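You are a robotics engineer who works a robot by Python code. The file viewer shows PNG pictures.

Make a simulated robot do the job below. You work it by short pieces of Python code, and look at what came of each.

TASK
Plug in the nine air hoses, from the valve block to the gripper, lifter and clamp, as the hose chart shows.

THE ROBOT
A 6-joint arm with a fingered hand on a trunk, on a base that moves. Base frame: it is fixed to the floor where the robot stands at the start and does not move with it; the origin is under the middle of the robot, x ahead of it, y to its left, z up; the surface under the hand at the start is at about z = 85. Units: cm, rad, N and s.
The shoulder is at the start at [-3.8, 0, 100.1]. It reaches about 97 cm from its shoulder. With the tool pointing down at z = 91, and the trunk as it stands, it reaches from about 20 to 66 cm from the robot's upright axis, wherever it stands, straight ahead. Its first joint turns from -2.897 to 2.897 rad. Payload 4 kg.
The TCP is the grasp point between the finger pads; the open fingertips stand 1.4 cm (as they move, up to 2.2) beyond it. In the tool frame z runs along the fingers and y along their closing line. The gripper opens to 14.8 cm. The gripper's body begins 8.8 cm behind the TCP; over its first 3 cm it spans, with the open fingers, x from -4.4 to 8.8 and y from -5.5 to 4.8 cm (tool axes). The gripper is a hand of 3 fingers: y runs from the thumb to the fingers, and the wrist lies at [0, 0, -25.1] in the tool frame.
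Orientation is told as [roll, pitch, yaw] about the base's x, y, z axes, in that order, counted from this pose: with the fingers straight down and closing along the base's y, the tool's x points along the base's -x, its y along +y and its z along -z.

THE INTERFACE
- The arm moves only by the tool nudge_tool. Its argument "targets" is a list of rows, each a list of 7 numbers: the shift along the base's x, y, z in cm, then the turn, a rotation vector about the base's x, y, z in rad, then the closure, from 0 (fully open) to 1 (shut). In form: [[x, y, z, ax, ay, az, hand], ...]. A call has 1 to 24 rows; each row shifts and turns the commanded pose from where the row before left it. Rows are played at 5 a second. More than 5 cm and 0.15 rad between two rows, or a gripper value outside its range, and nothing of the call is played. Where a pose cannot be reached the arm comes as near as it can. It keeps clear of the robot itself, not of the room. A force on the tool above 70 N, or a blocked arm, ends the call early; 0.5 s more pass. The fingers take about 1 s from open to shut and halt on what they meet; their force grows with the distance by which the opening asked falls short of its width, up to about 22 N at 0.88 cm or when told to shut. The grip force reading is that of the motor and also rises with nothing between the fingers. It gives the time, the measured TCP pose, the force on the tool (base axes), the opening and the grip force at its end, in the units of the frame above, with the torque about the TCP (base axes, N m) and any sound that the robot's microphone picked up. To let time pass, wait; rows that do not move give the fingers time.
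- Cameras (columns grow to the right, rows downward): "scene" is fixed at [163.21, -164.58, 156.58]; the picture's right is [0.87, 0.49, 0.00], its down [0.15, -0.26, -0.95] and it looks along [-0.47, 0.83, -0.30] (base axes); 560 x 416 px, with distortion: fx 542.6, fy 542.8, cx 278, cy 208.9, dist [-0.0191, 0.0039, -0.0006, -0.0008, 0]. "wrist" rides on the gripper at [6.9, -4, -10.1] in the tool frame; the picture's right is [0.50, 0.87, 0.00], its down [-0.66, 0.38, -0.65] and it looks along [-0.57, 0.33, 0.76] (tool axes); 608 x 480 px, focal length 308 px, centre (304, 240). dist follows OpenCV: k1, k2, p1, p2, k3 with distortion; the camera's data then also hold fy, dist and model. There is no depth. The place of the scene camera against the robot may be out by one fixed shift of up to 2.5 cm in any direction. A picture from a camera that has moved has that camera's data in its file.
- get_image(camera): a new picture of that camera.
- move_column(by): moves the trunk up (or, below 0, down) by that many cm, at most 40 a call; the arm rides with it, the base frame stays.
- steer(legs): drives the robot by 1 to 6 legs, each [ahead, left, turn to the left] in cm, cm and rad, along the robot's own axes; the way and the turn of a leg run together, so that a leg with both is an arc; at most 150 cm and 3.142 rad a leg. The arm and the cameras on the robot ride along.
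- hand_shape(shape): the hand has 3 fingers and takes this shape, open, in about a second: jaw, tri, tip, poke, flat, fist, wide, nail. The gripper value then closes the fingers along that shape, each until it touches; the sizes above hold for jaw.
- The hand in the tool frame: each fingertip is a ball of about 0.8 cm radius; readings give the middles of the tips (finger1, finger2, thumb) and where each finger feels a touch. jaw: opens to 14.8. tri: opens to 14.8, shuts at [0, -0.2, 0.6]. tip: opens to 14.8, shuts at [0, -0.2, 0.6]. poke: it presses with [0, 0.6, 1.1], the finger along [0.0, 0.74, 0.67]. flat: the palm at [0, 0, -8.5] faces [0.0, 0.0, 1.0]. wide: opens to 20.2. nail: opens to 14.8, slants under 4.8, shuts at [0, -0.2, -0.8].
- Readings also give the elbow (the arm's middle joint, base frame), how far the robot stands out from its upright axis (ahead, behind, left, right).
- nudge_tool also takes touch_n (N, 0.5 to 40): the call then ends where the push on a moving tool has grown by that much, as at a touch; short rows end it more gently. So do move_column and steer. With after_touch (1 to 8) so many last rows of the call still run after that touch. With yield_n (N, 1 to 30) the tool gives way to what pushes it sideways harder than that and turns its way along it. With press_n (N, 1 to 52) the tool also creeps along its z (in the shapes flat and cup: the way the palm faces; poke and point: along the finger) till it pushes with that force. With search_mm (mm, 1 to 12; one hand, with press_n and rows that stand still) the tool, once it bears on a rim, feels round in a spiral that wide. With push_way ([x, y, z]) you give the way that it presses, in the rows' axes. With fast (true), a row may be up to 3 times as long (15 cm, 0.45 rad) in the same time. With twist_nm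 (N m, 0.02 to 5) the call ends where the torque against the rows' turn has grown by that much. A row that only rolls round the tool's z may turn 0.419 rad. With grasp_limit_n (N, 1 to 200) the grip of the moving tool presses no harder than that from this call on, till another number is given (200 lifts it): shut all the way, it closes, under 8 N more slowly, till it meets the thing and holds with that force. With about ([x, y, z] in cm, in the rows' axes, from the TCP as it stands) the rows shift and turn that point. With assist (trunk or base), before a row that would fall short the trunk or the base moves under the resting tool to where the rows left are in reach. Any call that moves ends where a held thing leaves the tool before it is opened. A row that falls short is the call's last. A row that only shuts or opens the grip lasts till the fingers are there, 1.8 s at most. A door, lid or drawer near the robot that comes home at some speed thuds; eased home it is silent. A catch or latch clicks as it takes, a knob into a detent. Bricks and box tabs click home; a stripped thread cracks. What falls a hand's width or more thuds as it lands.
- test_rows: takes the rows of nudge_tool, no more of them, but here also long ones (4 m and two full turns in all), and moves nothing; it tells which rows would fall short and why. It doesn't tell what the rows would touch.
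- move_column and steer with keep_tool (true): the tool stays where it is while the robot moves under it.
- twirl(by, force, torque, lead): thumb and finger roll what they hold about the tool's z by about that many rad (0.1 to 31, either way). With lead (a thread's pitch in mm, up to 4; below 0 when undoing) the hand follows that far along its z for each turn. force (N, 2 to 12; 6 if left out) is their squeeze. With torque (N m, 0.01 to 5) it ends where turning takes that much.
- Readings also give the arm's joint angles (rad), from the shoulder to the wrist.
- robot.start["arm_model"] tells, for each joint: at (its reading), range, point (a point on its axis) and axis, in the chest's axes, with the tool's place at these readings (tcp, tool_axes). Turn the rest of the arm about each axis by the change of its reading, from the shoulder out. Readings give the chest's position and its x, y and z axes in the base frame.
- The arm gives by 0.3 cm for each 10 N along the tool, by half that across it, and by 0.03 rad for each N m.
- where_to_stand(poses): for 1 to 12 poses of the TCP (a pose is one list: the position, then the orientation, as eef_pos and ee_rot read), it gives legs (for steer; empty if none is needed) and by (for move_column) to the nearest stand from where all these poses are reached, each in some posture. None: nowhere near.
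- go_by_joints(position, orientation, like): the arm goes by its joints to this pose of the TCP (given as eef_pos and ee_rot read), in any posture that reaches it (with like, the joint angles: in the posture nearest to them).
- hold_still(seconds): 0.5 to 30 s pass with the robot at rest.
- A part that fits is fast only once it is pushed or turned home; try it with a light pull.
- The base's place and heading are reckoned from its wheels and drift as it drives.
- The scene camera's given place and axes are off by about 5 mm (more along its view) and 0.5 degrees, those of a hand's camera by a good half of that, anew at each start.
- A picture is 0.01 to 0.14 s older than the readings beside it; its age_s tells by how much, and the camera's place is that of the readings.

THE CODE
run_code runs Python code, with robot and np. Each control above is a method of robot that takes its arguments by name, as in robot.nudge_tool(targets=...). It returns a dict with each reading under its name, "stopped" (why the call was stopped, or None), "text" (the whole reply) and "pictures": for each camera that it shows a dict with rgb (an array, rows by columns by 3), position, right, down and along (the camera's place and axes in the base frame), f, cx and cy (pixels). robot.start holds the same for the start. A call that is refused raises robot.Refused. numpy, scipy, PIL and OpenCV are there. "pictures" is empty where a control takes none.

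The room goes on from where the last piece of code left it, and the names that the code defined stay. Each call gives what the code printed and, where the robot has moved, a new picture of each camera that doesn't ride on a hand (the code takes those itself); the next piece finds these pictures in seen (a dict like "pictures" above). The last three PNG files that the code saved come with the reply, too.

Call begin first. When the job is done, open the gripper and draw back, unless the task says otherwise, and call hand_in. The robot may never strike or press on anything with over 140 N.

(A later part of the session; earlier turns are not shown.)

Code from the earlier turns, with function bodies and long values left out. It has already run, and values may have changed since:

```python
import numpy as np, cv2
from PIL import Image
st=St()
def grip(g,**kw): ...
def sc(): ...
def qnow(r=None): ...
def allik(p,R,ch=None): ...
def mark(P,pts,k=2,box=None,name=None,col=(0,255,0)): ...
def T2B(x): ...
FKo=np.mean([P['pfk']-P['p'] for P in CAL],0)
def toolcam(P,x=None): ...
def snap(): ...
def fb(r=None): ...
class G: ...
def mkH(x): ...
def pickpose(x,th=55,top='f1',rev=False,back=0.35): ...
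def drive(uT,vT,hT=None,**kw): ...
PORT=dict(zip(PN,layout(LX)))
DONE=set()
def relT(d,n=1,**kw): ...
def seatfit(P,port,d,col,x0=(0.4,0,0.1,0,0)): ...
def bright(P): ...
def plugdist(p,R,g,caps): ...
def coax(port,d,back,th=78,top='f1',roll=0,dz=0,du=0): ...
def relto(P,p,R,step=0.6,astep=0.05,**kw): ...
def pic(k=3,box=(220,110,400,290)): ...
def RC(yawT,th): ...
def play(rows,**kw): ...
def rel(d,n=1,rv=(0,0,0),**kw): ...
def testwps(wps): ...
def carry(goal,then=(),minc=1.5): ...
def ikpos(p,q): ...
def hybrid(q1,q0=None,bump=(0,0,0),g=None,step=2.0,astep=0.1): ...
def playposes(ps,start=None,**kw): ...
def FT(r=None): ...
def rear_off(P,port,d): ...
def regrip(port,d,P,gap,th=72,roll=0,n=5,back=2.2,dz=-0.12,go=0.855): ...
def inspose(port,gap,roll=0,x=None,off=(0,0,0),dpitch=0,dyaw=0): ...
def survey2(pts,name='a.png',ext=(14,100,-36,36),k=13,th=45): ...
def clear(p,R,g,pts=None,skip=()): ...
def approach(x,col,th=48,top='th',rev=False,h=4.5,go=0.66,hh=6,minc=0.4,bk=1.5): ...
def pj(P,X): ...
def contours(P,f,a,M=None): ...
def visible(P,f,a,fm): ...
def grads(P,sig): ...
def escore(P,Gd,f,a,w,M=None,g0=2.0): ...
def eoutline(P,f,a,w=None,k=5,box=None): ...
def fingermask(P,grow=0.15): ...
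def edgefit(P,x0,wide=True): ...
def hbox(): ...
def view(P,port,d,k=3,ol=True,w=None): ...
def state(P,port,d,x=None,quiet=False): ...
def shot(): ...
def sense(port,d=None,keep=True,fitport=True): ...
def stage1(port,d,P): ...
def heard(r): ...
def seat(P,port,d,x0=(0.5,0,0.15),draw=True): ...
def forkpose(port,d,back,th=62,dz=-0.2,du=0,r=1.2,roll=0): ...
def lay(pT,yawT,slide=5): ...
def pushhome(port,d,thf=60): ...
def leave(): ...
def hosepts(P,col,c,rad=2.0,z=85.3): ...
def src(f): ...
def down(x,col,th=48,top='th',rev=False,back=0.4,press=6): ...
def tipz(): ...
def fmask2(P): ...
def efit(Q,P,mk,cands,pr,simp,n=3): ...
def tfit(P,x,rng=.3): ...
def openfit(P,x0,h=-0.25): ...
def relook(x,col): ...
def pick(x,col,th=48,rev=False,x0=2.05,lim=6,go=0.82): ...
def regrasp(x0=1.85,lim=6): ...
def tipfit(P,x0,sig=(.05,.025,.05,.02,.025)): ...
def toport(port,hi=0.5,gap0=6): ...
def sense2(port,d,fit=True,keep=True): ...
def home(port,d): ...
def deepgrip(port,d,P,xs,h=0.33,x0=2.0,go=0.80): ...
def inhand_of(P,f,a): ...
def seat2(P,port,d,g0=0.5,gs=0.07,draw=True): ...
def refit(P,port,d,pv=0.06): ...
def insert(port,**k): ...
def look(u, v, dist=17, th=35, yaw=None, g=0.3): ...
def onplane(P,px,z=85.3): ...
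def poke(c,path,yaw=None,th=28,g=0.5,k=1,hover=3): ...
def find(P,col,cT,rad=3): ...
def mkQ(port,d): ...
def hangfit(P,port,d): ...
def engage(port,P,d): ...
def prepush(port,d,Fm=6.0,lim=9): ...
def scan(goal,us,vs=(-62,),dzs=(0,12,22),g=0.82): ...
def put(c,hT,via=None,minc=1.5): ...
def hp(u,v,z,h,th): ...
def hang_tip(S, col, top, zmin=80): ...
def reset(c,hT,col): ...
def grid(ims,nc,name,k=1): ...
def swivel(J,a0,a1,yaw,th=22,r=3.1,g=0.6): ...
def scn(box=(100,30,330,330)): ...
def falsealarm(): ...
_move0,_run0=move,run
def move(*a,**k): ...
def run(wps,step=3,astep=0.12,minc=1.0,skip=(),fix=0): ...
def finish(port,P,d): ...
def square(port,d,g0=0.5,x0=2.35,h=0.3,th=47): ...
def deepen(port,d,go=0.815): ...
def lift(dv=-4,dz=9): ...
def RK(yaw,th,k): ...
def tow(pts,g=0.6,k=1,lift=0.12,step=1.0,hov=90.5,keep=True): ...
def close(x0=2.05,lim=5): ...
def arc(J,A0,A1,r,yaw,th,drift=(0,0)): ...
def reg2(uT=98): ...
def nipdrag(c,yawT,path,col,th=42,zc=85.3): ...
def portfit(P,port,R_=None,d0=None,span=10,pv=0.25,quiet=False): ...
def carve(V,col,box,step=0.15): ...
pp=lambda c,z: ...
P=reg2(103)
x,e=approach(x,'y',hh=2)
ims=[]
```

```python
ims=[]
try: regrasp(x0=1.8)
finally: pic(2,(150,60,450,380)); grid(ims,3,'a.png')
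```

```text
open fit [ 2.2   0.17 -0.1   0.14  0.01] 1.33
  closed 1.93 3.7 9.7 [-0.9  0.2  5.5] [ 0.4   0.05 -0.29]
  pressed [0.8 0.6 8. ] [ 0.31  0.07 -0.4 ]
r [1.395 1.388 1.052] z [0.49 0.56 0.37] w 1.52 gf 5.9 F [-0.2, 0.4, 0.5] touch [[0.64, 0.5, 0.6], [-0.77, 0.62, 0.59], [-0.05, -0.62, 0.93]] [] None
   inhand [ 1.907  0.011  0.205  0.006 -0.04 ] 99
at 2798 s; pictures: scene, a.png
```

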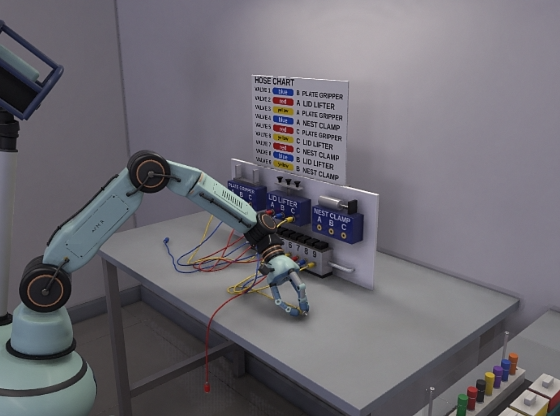

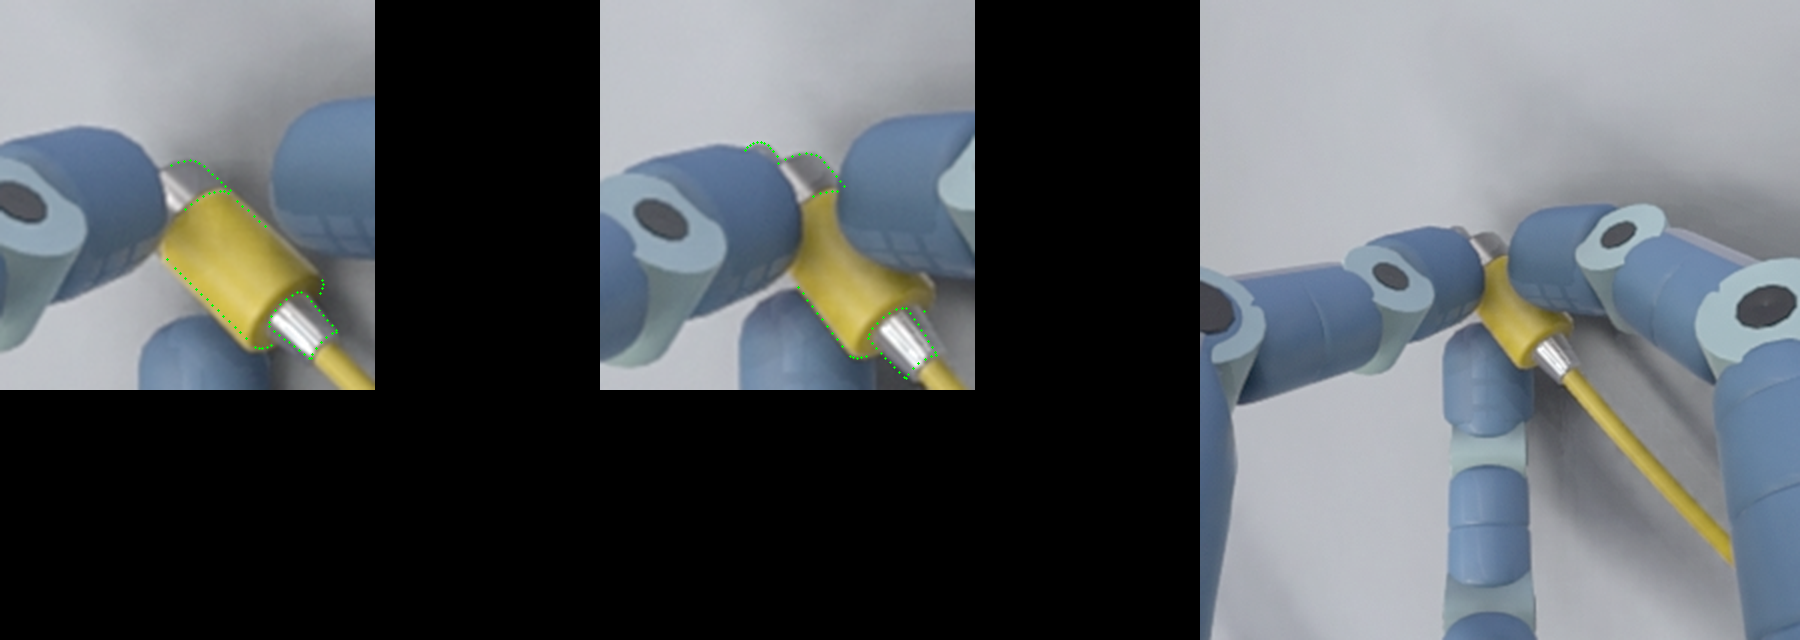

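```python
ims=[]
try:
    relT([-1,0,3],3); relT([-3,0,9],5); fb(); shot()
    move(hp(107,-10,102,80,48),then=[inspose('cB',6,off=(0,0,0.5)),inspose('cB',0.0)],step=1.5); fb(); shot()
    P,d=toport('cB',hi=0.5)
finally: ims.append(mark(sc(),[],2.6,(220,190,370,330))); grid(ims,3,'a.png'); Image.fromarray(mark(bright(snap()),[],1.5)).save('b.png')
```

```text
r [1.316 1.487 1.06 ] z [0.5  0.44 0.49] w 1.56 gf 6.2 F [-0.3, 0.2, -0.8] touch [[0.7, 0.52, 0.55], [-0.84, 0.54, 0.6], [-0.14, -0.63, 0.78]] [] None
   inhand [1.917 0.024 0.082 0.012 0.015] 102
move [0.73 0.12 1.77 1.08 0.57 1.85] (13.12, 'tip0', 'table') (0, 0, 0) cost 4.0 up -0.56
r [1.271 1.487 1.06 ] z [0.51 0.44 0.49] w 1.53 gf 6.0 F [0.2, -0.1, -0.3] touch [[0.71, 0.46, 0.59], [-0.8, 0.63, 0.53], [-0.01, -0.6, 0.8]] [] None
   inhand [1.933 0.064 0.067 0.03  0.098] 67
move [0.63 0.34 1.37 0.76 0.73 2.15] (5.46, 'tip2', 'clamp') (0, 0, 0) cost 1.6 up -0.68
r [1.32  1.487 1.   ] z [0.45 0.44 0.41] w 1.52 gf 6.4 F [0.8, -0.4, -1.1] touch [[0.5, 0.59, 0.59], [-0.83, 0.57, 0.54], [0.01, -0.48, 0.85]] [] None
   inhand [1.89  0.036 0.077 0.003 0.09 ] 81
   port cB d [ 0.077 -0.132  0.24 ] R 0.95 {'cB': 31, 'cC': 36} rms 0.023
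   gap 2.31 tip -0.01 -0.06 rear -0.07 -0.12 yaw -1.1 pitch 1.1 | d [ 0.08 -0.13  0.24] x [ 1.89  0.04  0.12 -0.01  0.11] s 82 F [ 0.4 -0.3 -0.1]
at 2814 s; pictures: scene, a.png, b.png
```

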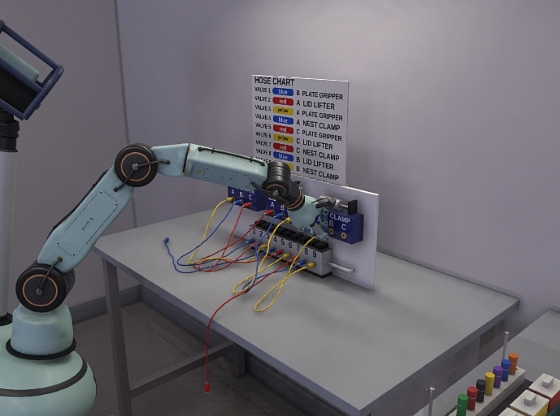

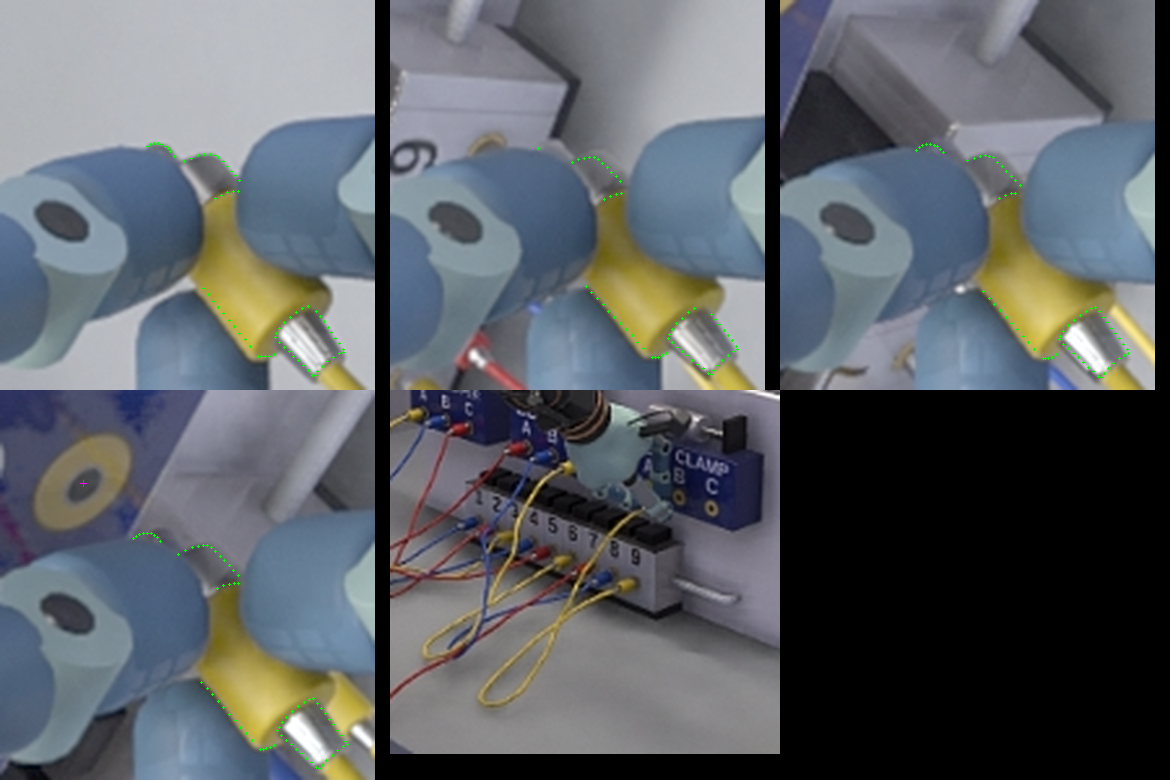

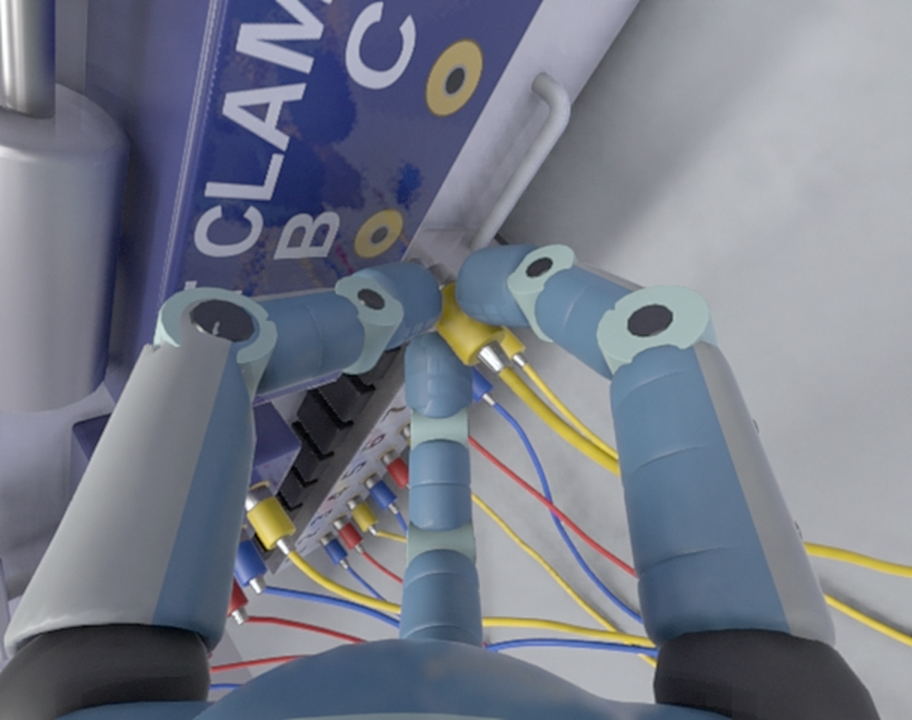

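```python
ims=[]; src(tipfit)
P=snap()
for x0 in (G.x.copy(),np.array([1.92,0.02,0.08,0.0,0.02])):
    xx,s,w=tipfit(P,x0,(.1,.03,.1,.03,.03)); print(xx,s); ims.append(eoutline(toolcam(P),*mkH(xx),w,6,(270,160,350,260)))
ims.append(mark(bright(P),[],6,(270,160,350,260)))
grid(ims,3,'a.png')
```

```text
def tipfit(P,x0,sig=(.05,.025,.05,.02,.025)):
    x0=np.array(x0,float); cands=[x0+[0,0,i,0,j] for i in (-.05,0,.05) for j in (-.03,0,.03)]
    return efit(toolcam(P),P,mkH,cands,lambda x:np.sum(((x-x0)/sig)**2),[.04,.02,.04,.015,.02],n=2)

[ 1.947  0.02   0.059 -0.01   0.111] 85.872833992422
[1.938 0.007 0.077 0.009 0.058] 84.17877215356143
at 2814 s; pictures: a.png
```

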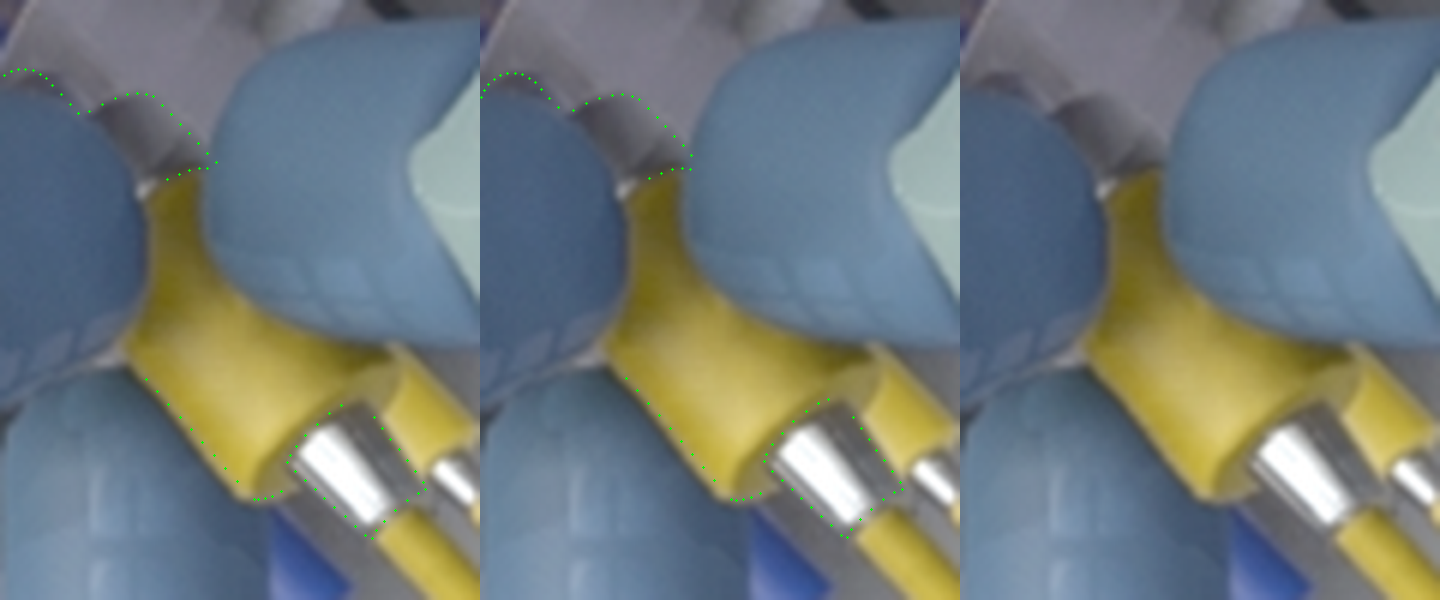

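```python
ims=[]; G.x=np.array([1.94,0.007,0.077,0.005,0.06])
try:
    P,d=engage('cB',P,d); G.d=d
    Fp=prepush('cB',d,Fm=7.0); fb()
finally: grid(ims,3,'a.png')
```

```text
gap 2.04 tip 0.05 -0.12 rear 0.04 -0.10 yaw -0.3 pitch -0.4 | d [ 0.06 -0.12  0.18] x [ 1.92  0.    0.06 -0.01  0.06] s 82 F [-0.3 -0.3 -0.5]
   gap 1.37 tip -0.02 -0.03 rear -0.04 -0.04 yaw -0.3 pitch 0.1 | d [ 0.07 -0.17  0.25] x [ 1.92  0.    0.06 -0.01  0.06] s 82 F [ 0.2  0.8 -0.4]
   gap 0.69 tip -0.02 0.01 rear -0.04 0.01 yaw -0.4 pitch 0.0 | d [ 0.1  -0.14  0.22] x [ 1.92  0.    0.06 -0.01  0.06] s 82 F [ 0.  -0.8 -0.4]
   gap 0.65 tip -0.01 0.02 rear -0.04 0.02 yaw -0.4 pitch 0.0 | d [ 0.09 -0.15  0.21] x [ 1.92  0.    0.06 -0.01  0.06] s 82 F [-0.2 -2.4 -0.1]
   prepush [[-0.0, -3.3, -0.0], [-0.1, -4.2, 0.3], [0.1, -5.6, 0.6], [-0.1, -7.4, 0.5]]
   gap 0.58 tip -0.05 0.10 rear 0.06 -0.10 yaw 1.9 pitch 3.7 | d [ 0.09 -0.15  0.21] x [ 1.68  0.01 -0.01  0.03  0.12] s 66 F [-0.1 -7.4  0.5]
r [1.205 1.485 0.83 ] z [0.39 0.39 0.24] w 1.66 gf 8.7 F [-2.7, -7.3, 0.3] touch [[0.65, 0.62, 0.68], [-0.9, 0.53, 0.5], [0.06, -0.23, 0.7]] [] None
at 2824 s; pictures: scene, a.png
```

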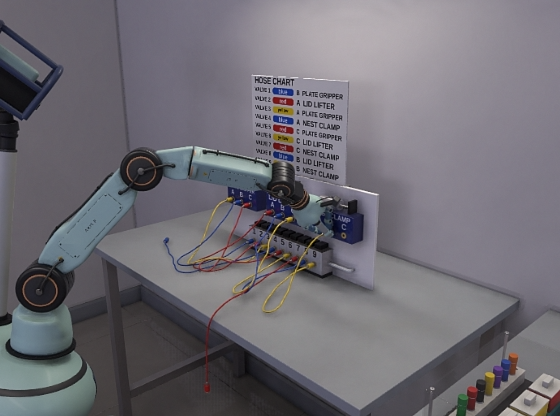

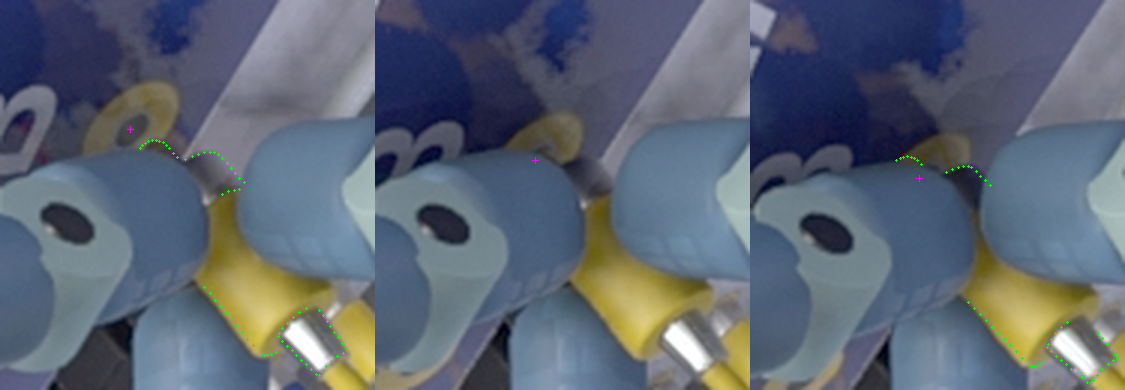

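```python
P=snap(); a=np.linspace(0,2*np.pi,24)
ring=T2B(PORT['cB']+d+np.c_[0.92*np.cos(a),0*a,0.92*np.sin(a)])
grid([mark(bright(bright(P)),[],8,(260,150,350,250)),mark(bright(P),ring,8,(260,150,350,250))],2,'a.png')
```

```text
at 2824 s; pictures: a.png
```

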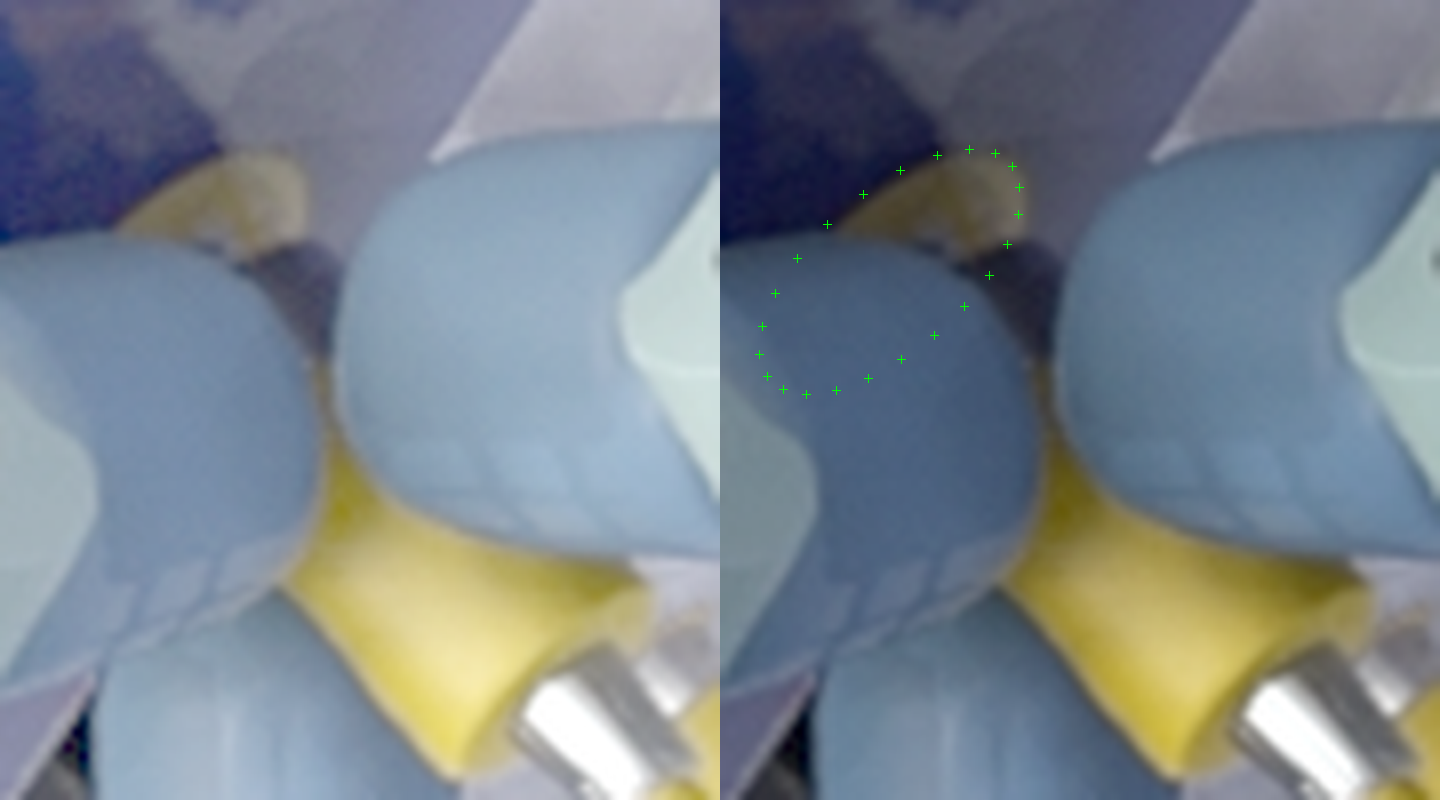

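```python
ims=[]
try:
    st.g=0.815; rel([0,0,0],2); pic(3,hbox()); relT([0,-(2.4-G.x[0])-0.025*Fp-0.05,0],2); rel([0,0,0],1); pic(3,hbox())
    d=square('cB',d); G.d=d
    d=home('cB',d); print(sorted(DONE))
finally: grid(ims,4,'a.png')
```

```text
seat cB: gap 0.51 yaw 2.2 pitch 3.3 off -0.04 0.01 score 131/102 inhand [ 2.49 -0.09 -0.09  0.04  0.1 ]
   seat cB: gap 0.55 yaw 3.0 pitch 1.5 off -0.04 0.01 score 123/89 inhand [ 2.29 -0.08  0.44  0.05  0.02]
r [1.503 1.454 1.32 ] z [0.46 0.51 0.47] w 1.42 gf 9.2 F [0.0, -0.2, 1.1] touch [[0.65, 0.71, 0.48], [-0.77, 0.59, 0.45], [0.02, -0.93, 0.99]] [] None
   gap 0.46 tip -0.01 0.06 rear -0.02 -0.05 yaw -0.3 pitch 1.9 | d [ 0.18 -0.24  0.19] x [ 2.31  0.    0.43 -0.    0.03] s 70 F [-0.3  0.3  0.9]
   push [[-1, -2, 5], [0, -5, 4], [0, -10, 2], [-1, -12, 3], [0, -11, 1], ['heard: snap']] [0.05 0.75 0.31] None
   pull [-0.3, 3.1]
   seat cB: gap 0.05 yaw 2.2 pitch -0.3 off -0.03 0.03 score 116/84
['cB', 'gA', 'gB', 'gC', 'lA', 'lB', 'lC', 'v1', 'v2', 'v3', 'v4', 'v5', 'v6', 'v7', 'v8', 'v9']
at 2843 s; pictures: scene, a.png
```

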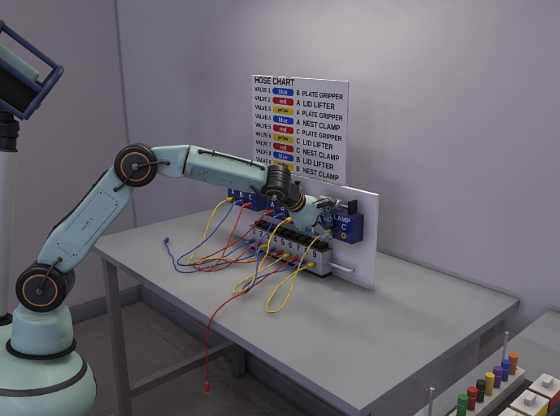

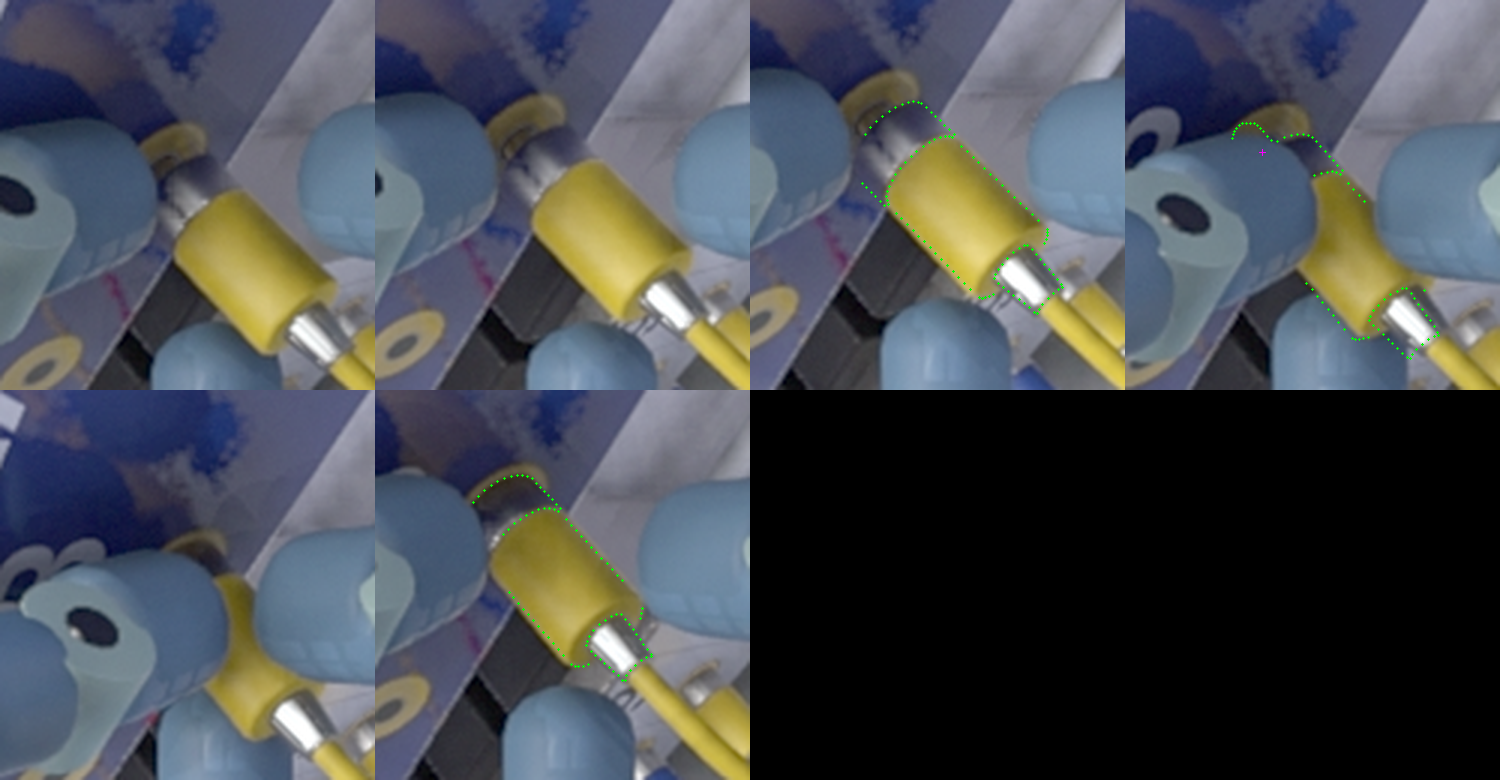

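```python
ims=[]
leave(); relT([0,-7,3],3)
Ps=survey2([(72,-16,108),(50,-20,106)],ext=(30,95,-34,10),k=20,th=32)
grid([mark(bright(p),[],1.4) for p in Ps],2,'b.png')
```

```text
move [-0.09 -0.26  1.9  -0.04  0.74  2.12] (13.98, 'tip2', 'ctop') (0, 0, 0) cost 2.9 up -0.71
move [-0.6  -0.15  1.87 -0.19  0.7   2.22] (15.49, 'tip1', 'table') (0, 0, 0) cost 1.0 up -0.85
b T [ 42.12 -11.88] yawT 137.4 e 0.046
at 2852 s; pictures: scene, a.png, b.png
```

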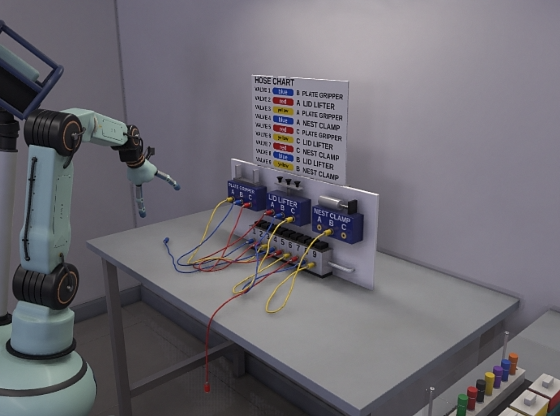

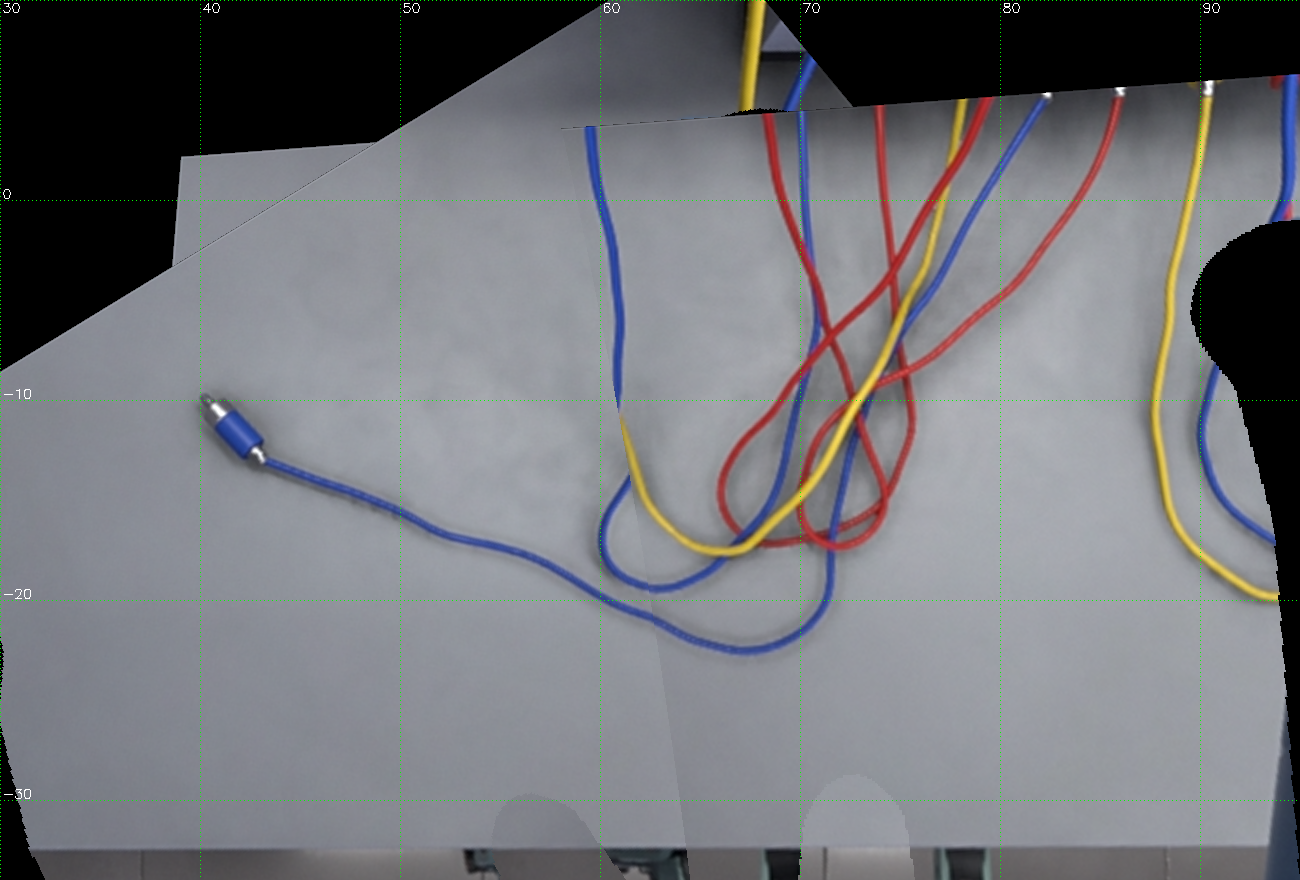

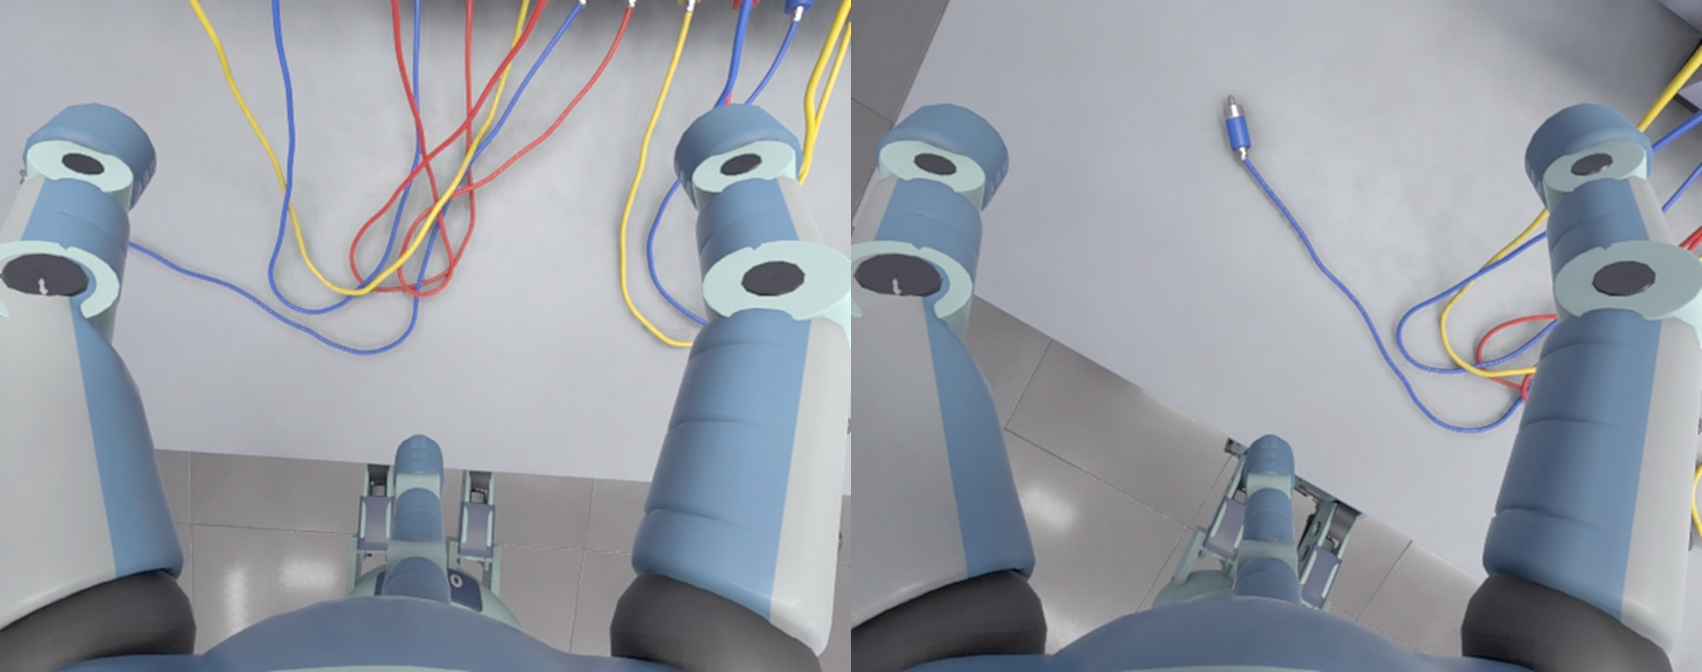

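```python
ims=[]
x=find(Ps[1],'b',(42.1,-11.9),3)
x,e=approach(x,'b',hh=2); print(qnow())
try: pick(x,'b',x0=1.9)
finally: pic(2,(150,60,450,380)); grid(ims,4,'a.png')
```

```text
T [ 42.11 -11.87] yawT 133.3 e 1.138
move [-0.49  0.13  2.07  1.89  0.14  1.  ] (5.36, 'tip0', 'table') (0, 0, 0) cost 4.8 up -0.66
T [ 42.29 -11.93] yawT 137.9 e 0.046
T [ 42.31 -11.89] yawT 134.8 e 1.299
[-0.497  0.176  2.037  1.998  0.145  0.888]
  hover fit [-0.04  0.07 -0.02] 1.24
  touch at [ 0.03 -0.09  0.12] [[2.12, 1.68, 1.06], None, None]
  open fit [ 2.    0.1  -0.25 -0.03 -0.  ] 1.18
  closed 2.04 3.9 8.9 [ 0.3 -0.3  4.7] [-0.13 -0.03 -0.38]
  pressed [ 1.  -1.2  4.9] [-0.1   0.02 -0.47]
r [1.345 1.475 1.25 ] z [0.57 0.53 0.37] w 1.84 gf 4.9 F [-0.8, -0.1, -1.3] touch [[0.71, 0.49, 0.49], [-0.83, 0.67, 0.49], None] [] stopped in row 4: the held thing left the tool; the commanded pose is now the measured one
   inhand [ 2.093  0.02   0.017 -0.018  0.006] 82
at 2876 s; pictures: scene
```

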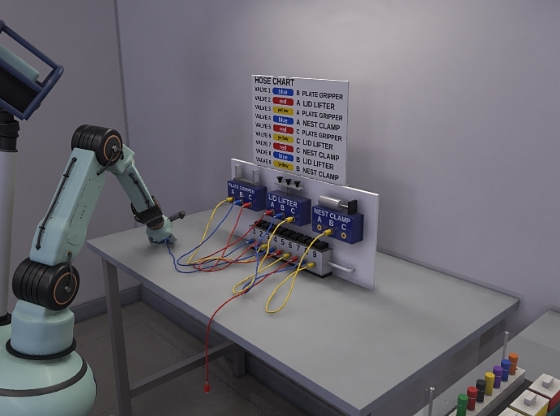

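```python
grip(0.95,grasp_limit_n=6); rel([0,0,0],2); fb(); shot(); print(tipz()); pic(2,(150,60,450,380)); grid(ims,4,'c.png')
```

```text
r [1.43  1.515 1.102] z [0.42 0.46 0.33] w 2.01 gf 5.7 F [-0.2, -0.2, -0.2] touch [[0.74, 0.43, 0.35], [-0.85, 0.64, 0.36], None] [] None
   inhand [ 2.073  0.012  0.047 -0.008  0.009] 85
[85.95 85.96 87.21]
at 2880 s; pictures: scene
```

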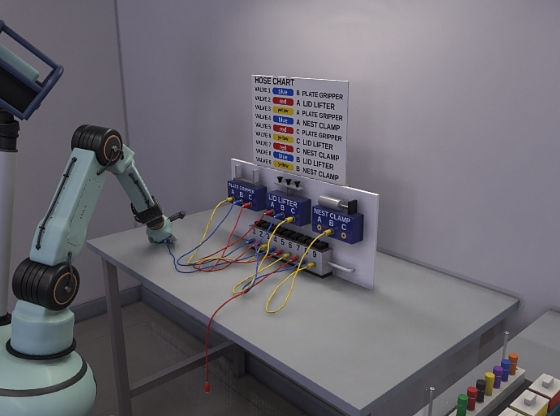

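```python
print([i.shape for i in ims]); grid([i for i in ims if i.shape[0]<500]+ims[-1:],3,'a.png',0.9)
```

```text
[(280, 260, 3), (390, 375, 3), (390, 375, 3), (640, 600, 3), (390, 375, 3), (640, 600, 3)]
at 2880 s; pictures: a.png
```

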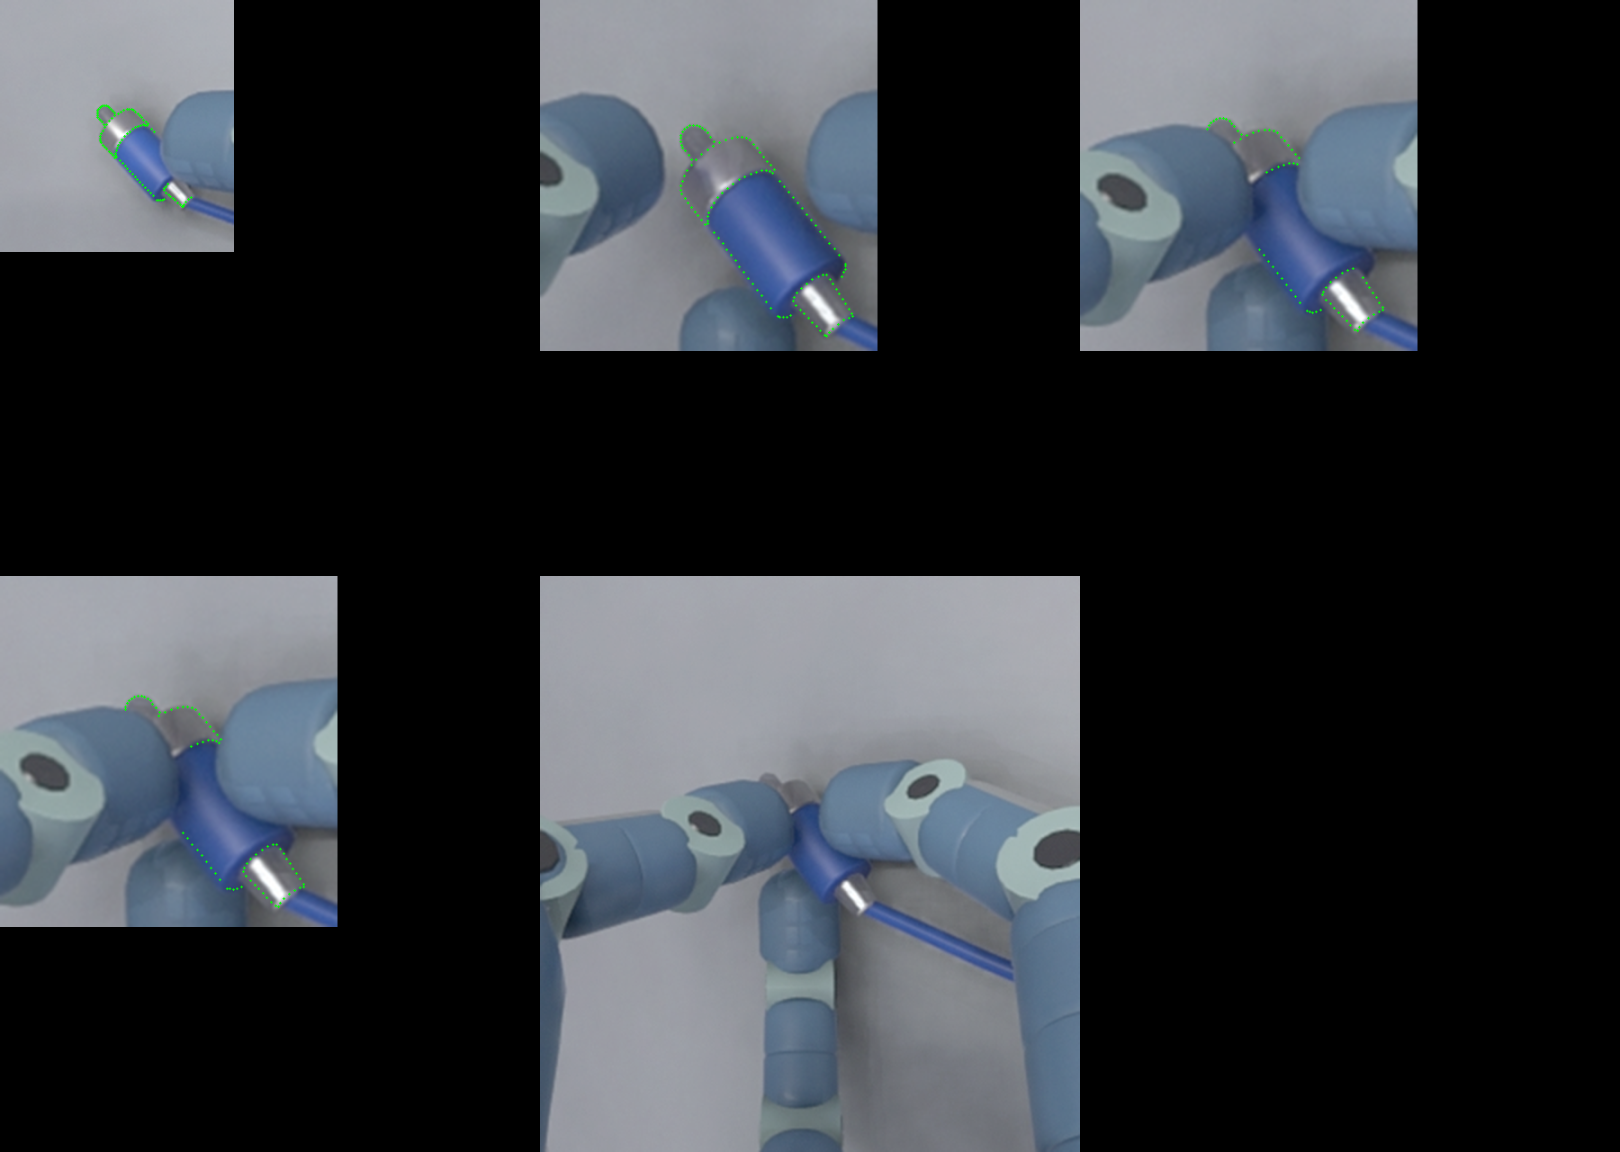

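```python
ims=[]
grip(1.0,grasp_limit_n=7); rel([0,0,0],2); fb(); shot()
rel([0,0,2],4); fb(); shot(); print(tipz())
grid(ims,3,'a.png')
```

```text
r [1.426 1.356 1.102] z [0.37 0.39 0.33] w 1.89 gf 6.8 F [0.2, -0.1, -1.1] touch [[0.79, 0.5, 0.39], [-0.76, 0.5, 0.42], [-0.02, -0.61, 0.8]] [] None
   inhand [ 2.091 -0.032  0.097 -0.01  -0.008] 87
r [1.426 1.356 1.102] z [0.37 0.39 0.33] w 1.88 gf 7.2 F [-0.1, 0.2, -0.5] touch [[0.72, 0.48, 0.5], [-0.69, 0.49, 0.39], [0.0, -0.56, 0.74]] [] None
   inhand [ 2.109 -0.022  0.073 -0.004 -0.003] 89
[88.15 88.04 89.32]
at 2882 s; pictures: scene, a.png
```

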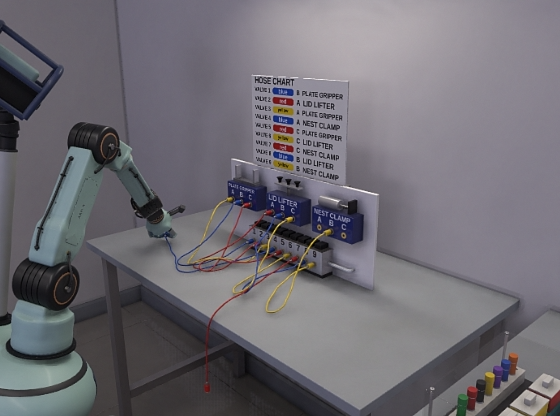

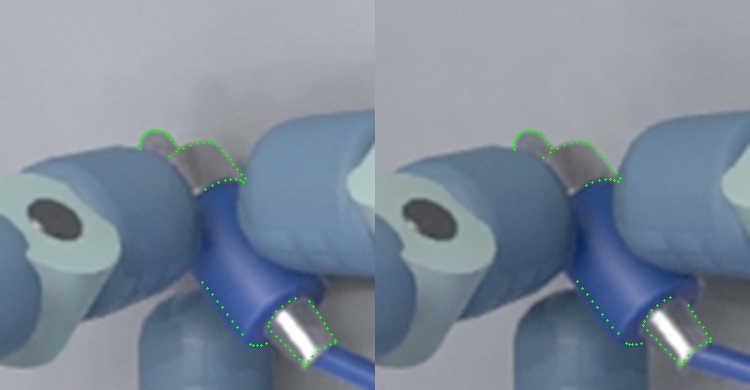

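```python
ims=[]; sims=[]
try:
    relT([3,-2,8],5)
    for w in [(60,-19,102,115,48),(80,-20,103,70,48),(94,-15,103,65,48)]:
        move(hp(*w),step=1.5); fb(); shot(); sims.append(mark(sc(),[],2.6,(160,170,380,330)))
finally: grid(ims,3,'a.png'); grid(sims,3,'b.png')
```

```text
move [-0.31 -0.33  2.26  0.32  0.19  2.69] (10.69, 'tip0', 'table') (0, 0, 0) cost 2.7 up -0.67
r [1.426 1.356 1.102] z [0.37 0.39 0.33] w 1.88 gf 7.4 F [0.3, -0.2, -0.5] touch [[0.72, 0.51, 0.44], [-0.75, 0.54, 0.41], None] [] None
   inhand [ 2.13  -0.012  0.031 -0.001 -0.012] 93
move [-0.08 -0.42  2.3   2.21 -0.41  1.17] (16.72, 'tip0', 'table') (0, 0, 0) cost 4.4 up -0.56
r [1.426 1.356 1.102] z [0.37 0.39 0.33] w 1.88 gf 6.9 F [0.5, 0.1, -0.1] touch [[0.64, 0.5, 0.49], [-0.68, 0.47, 0.44], None] [] None
   inhand [ 2.092 -0.015  0.139 -0.009 -0.031] 88
move [ 0.37 -0.21  2.11 -0.04  0.21 -3.  ] (16.21, 'kn2', 'table') (0, 0, 0) cost 7.9 up -0.54
r [1.386 1.306 0.97 ] z [0.51 0.49 0.32] w 1.49 gf 7.3 F [-0.5, 0.0, 0.5] touch [[0.7, 0.46, 0.58], [-0.69, 0.48, 0.57], [0.05, -0.43, 0.68]] [] None
   inhand [ 2.118 -0.028  0.111  0.01  -0.086] 81
at 2904 s; pictures: scene, a.png, b.png
```

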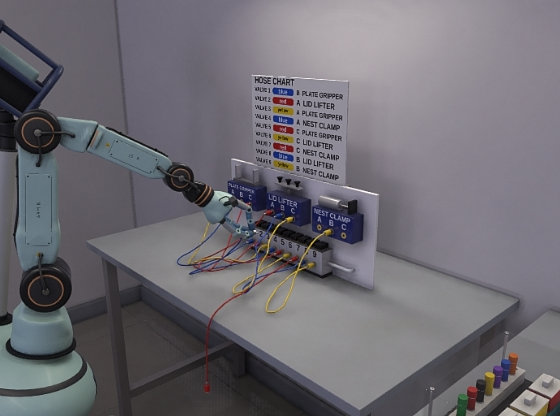

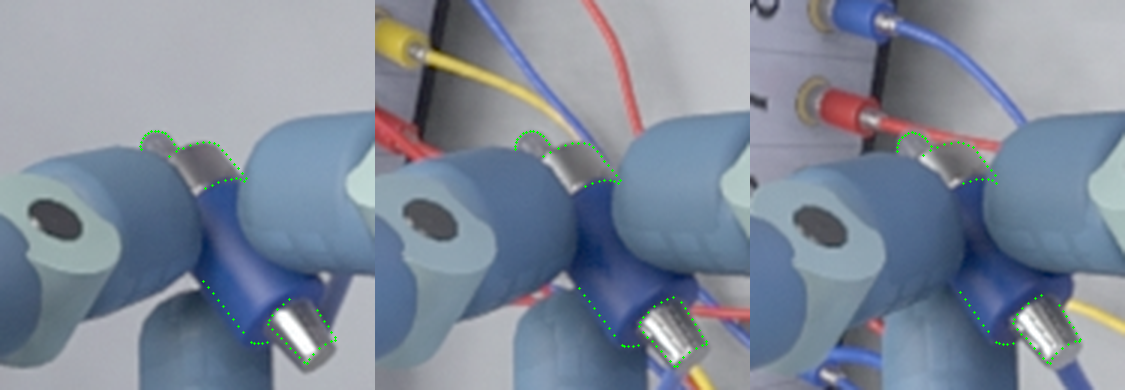

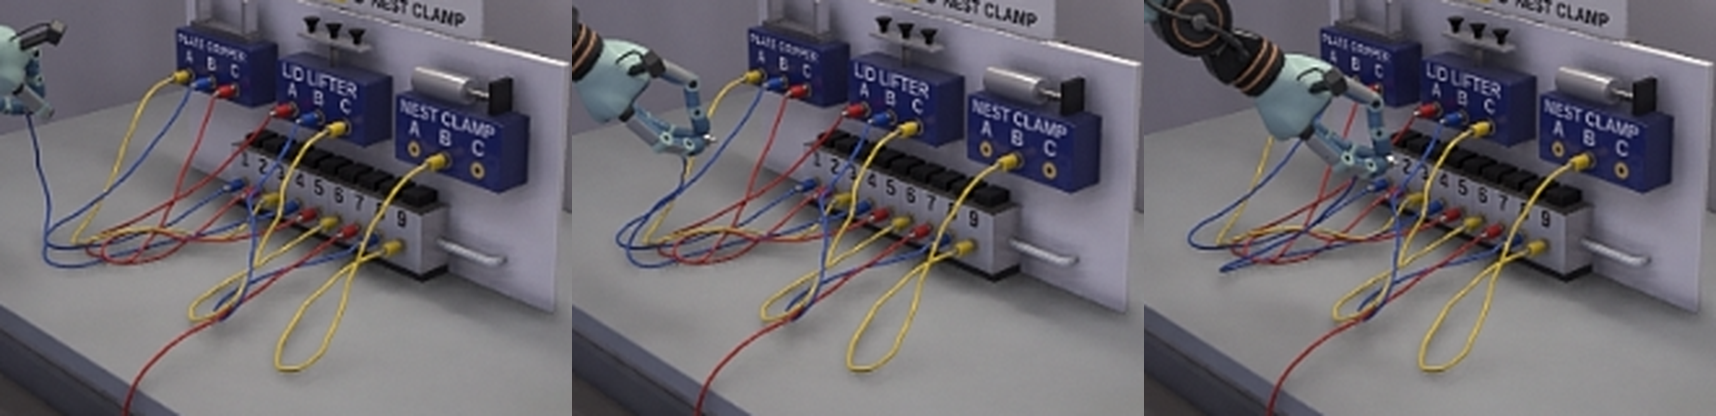

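```python
P=snap(); grid([mark(bright(P),[],1.5),mark(sc(),[],6,(170,180,300,300))],2,'a.png'); print(qnow())
import inspect; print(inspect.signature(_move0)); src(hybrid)
print([q.round(2) for q in allik(hp(103,-7,104,80,48)[0]+FKo,hp(103,-7,104,80,48)[1])])
```

```text
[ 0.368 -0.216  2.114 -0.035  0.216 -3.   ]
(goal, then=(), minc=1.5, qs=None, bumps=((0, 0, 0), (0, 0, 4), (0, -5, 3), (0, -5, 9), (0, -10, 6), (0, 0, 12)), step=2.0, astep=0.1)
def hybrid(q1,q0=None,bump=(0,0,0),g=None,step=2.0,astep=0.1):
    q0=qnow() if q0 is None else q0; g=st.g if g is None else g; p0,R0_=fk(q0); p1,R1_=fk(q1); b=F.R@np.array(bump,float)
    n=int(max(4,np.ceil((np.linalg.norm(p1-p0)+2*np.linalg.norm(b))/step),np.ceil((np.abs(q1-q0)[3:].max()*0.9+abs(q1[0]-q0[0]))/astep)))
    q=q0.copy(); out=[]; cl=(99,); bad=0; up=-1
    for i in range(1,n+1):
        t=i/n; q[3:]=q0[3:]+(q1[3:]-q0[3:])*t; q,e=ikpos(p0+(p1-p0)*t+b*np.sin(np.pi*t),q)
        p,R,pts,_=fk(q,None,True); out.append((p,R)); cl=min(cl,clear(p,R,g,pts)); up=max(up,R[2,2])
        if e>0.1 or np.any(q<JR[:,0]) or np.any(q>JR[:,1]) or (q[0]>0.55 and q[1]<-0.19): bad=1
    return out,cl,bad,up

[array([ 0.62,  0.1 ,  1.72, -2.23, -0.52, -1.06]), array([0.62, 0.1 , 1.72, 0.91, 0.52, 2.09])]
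at 2904 s; pictures: a.png
```

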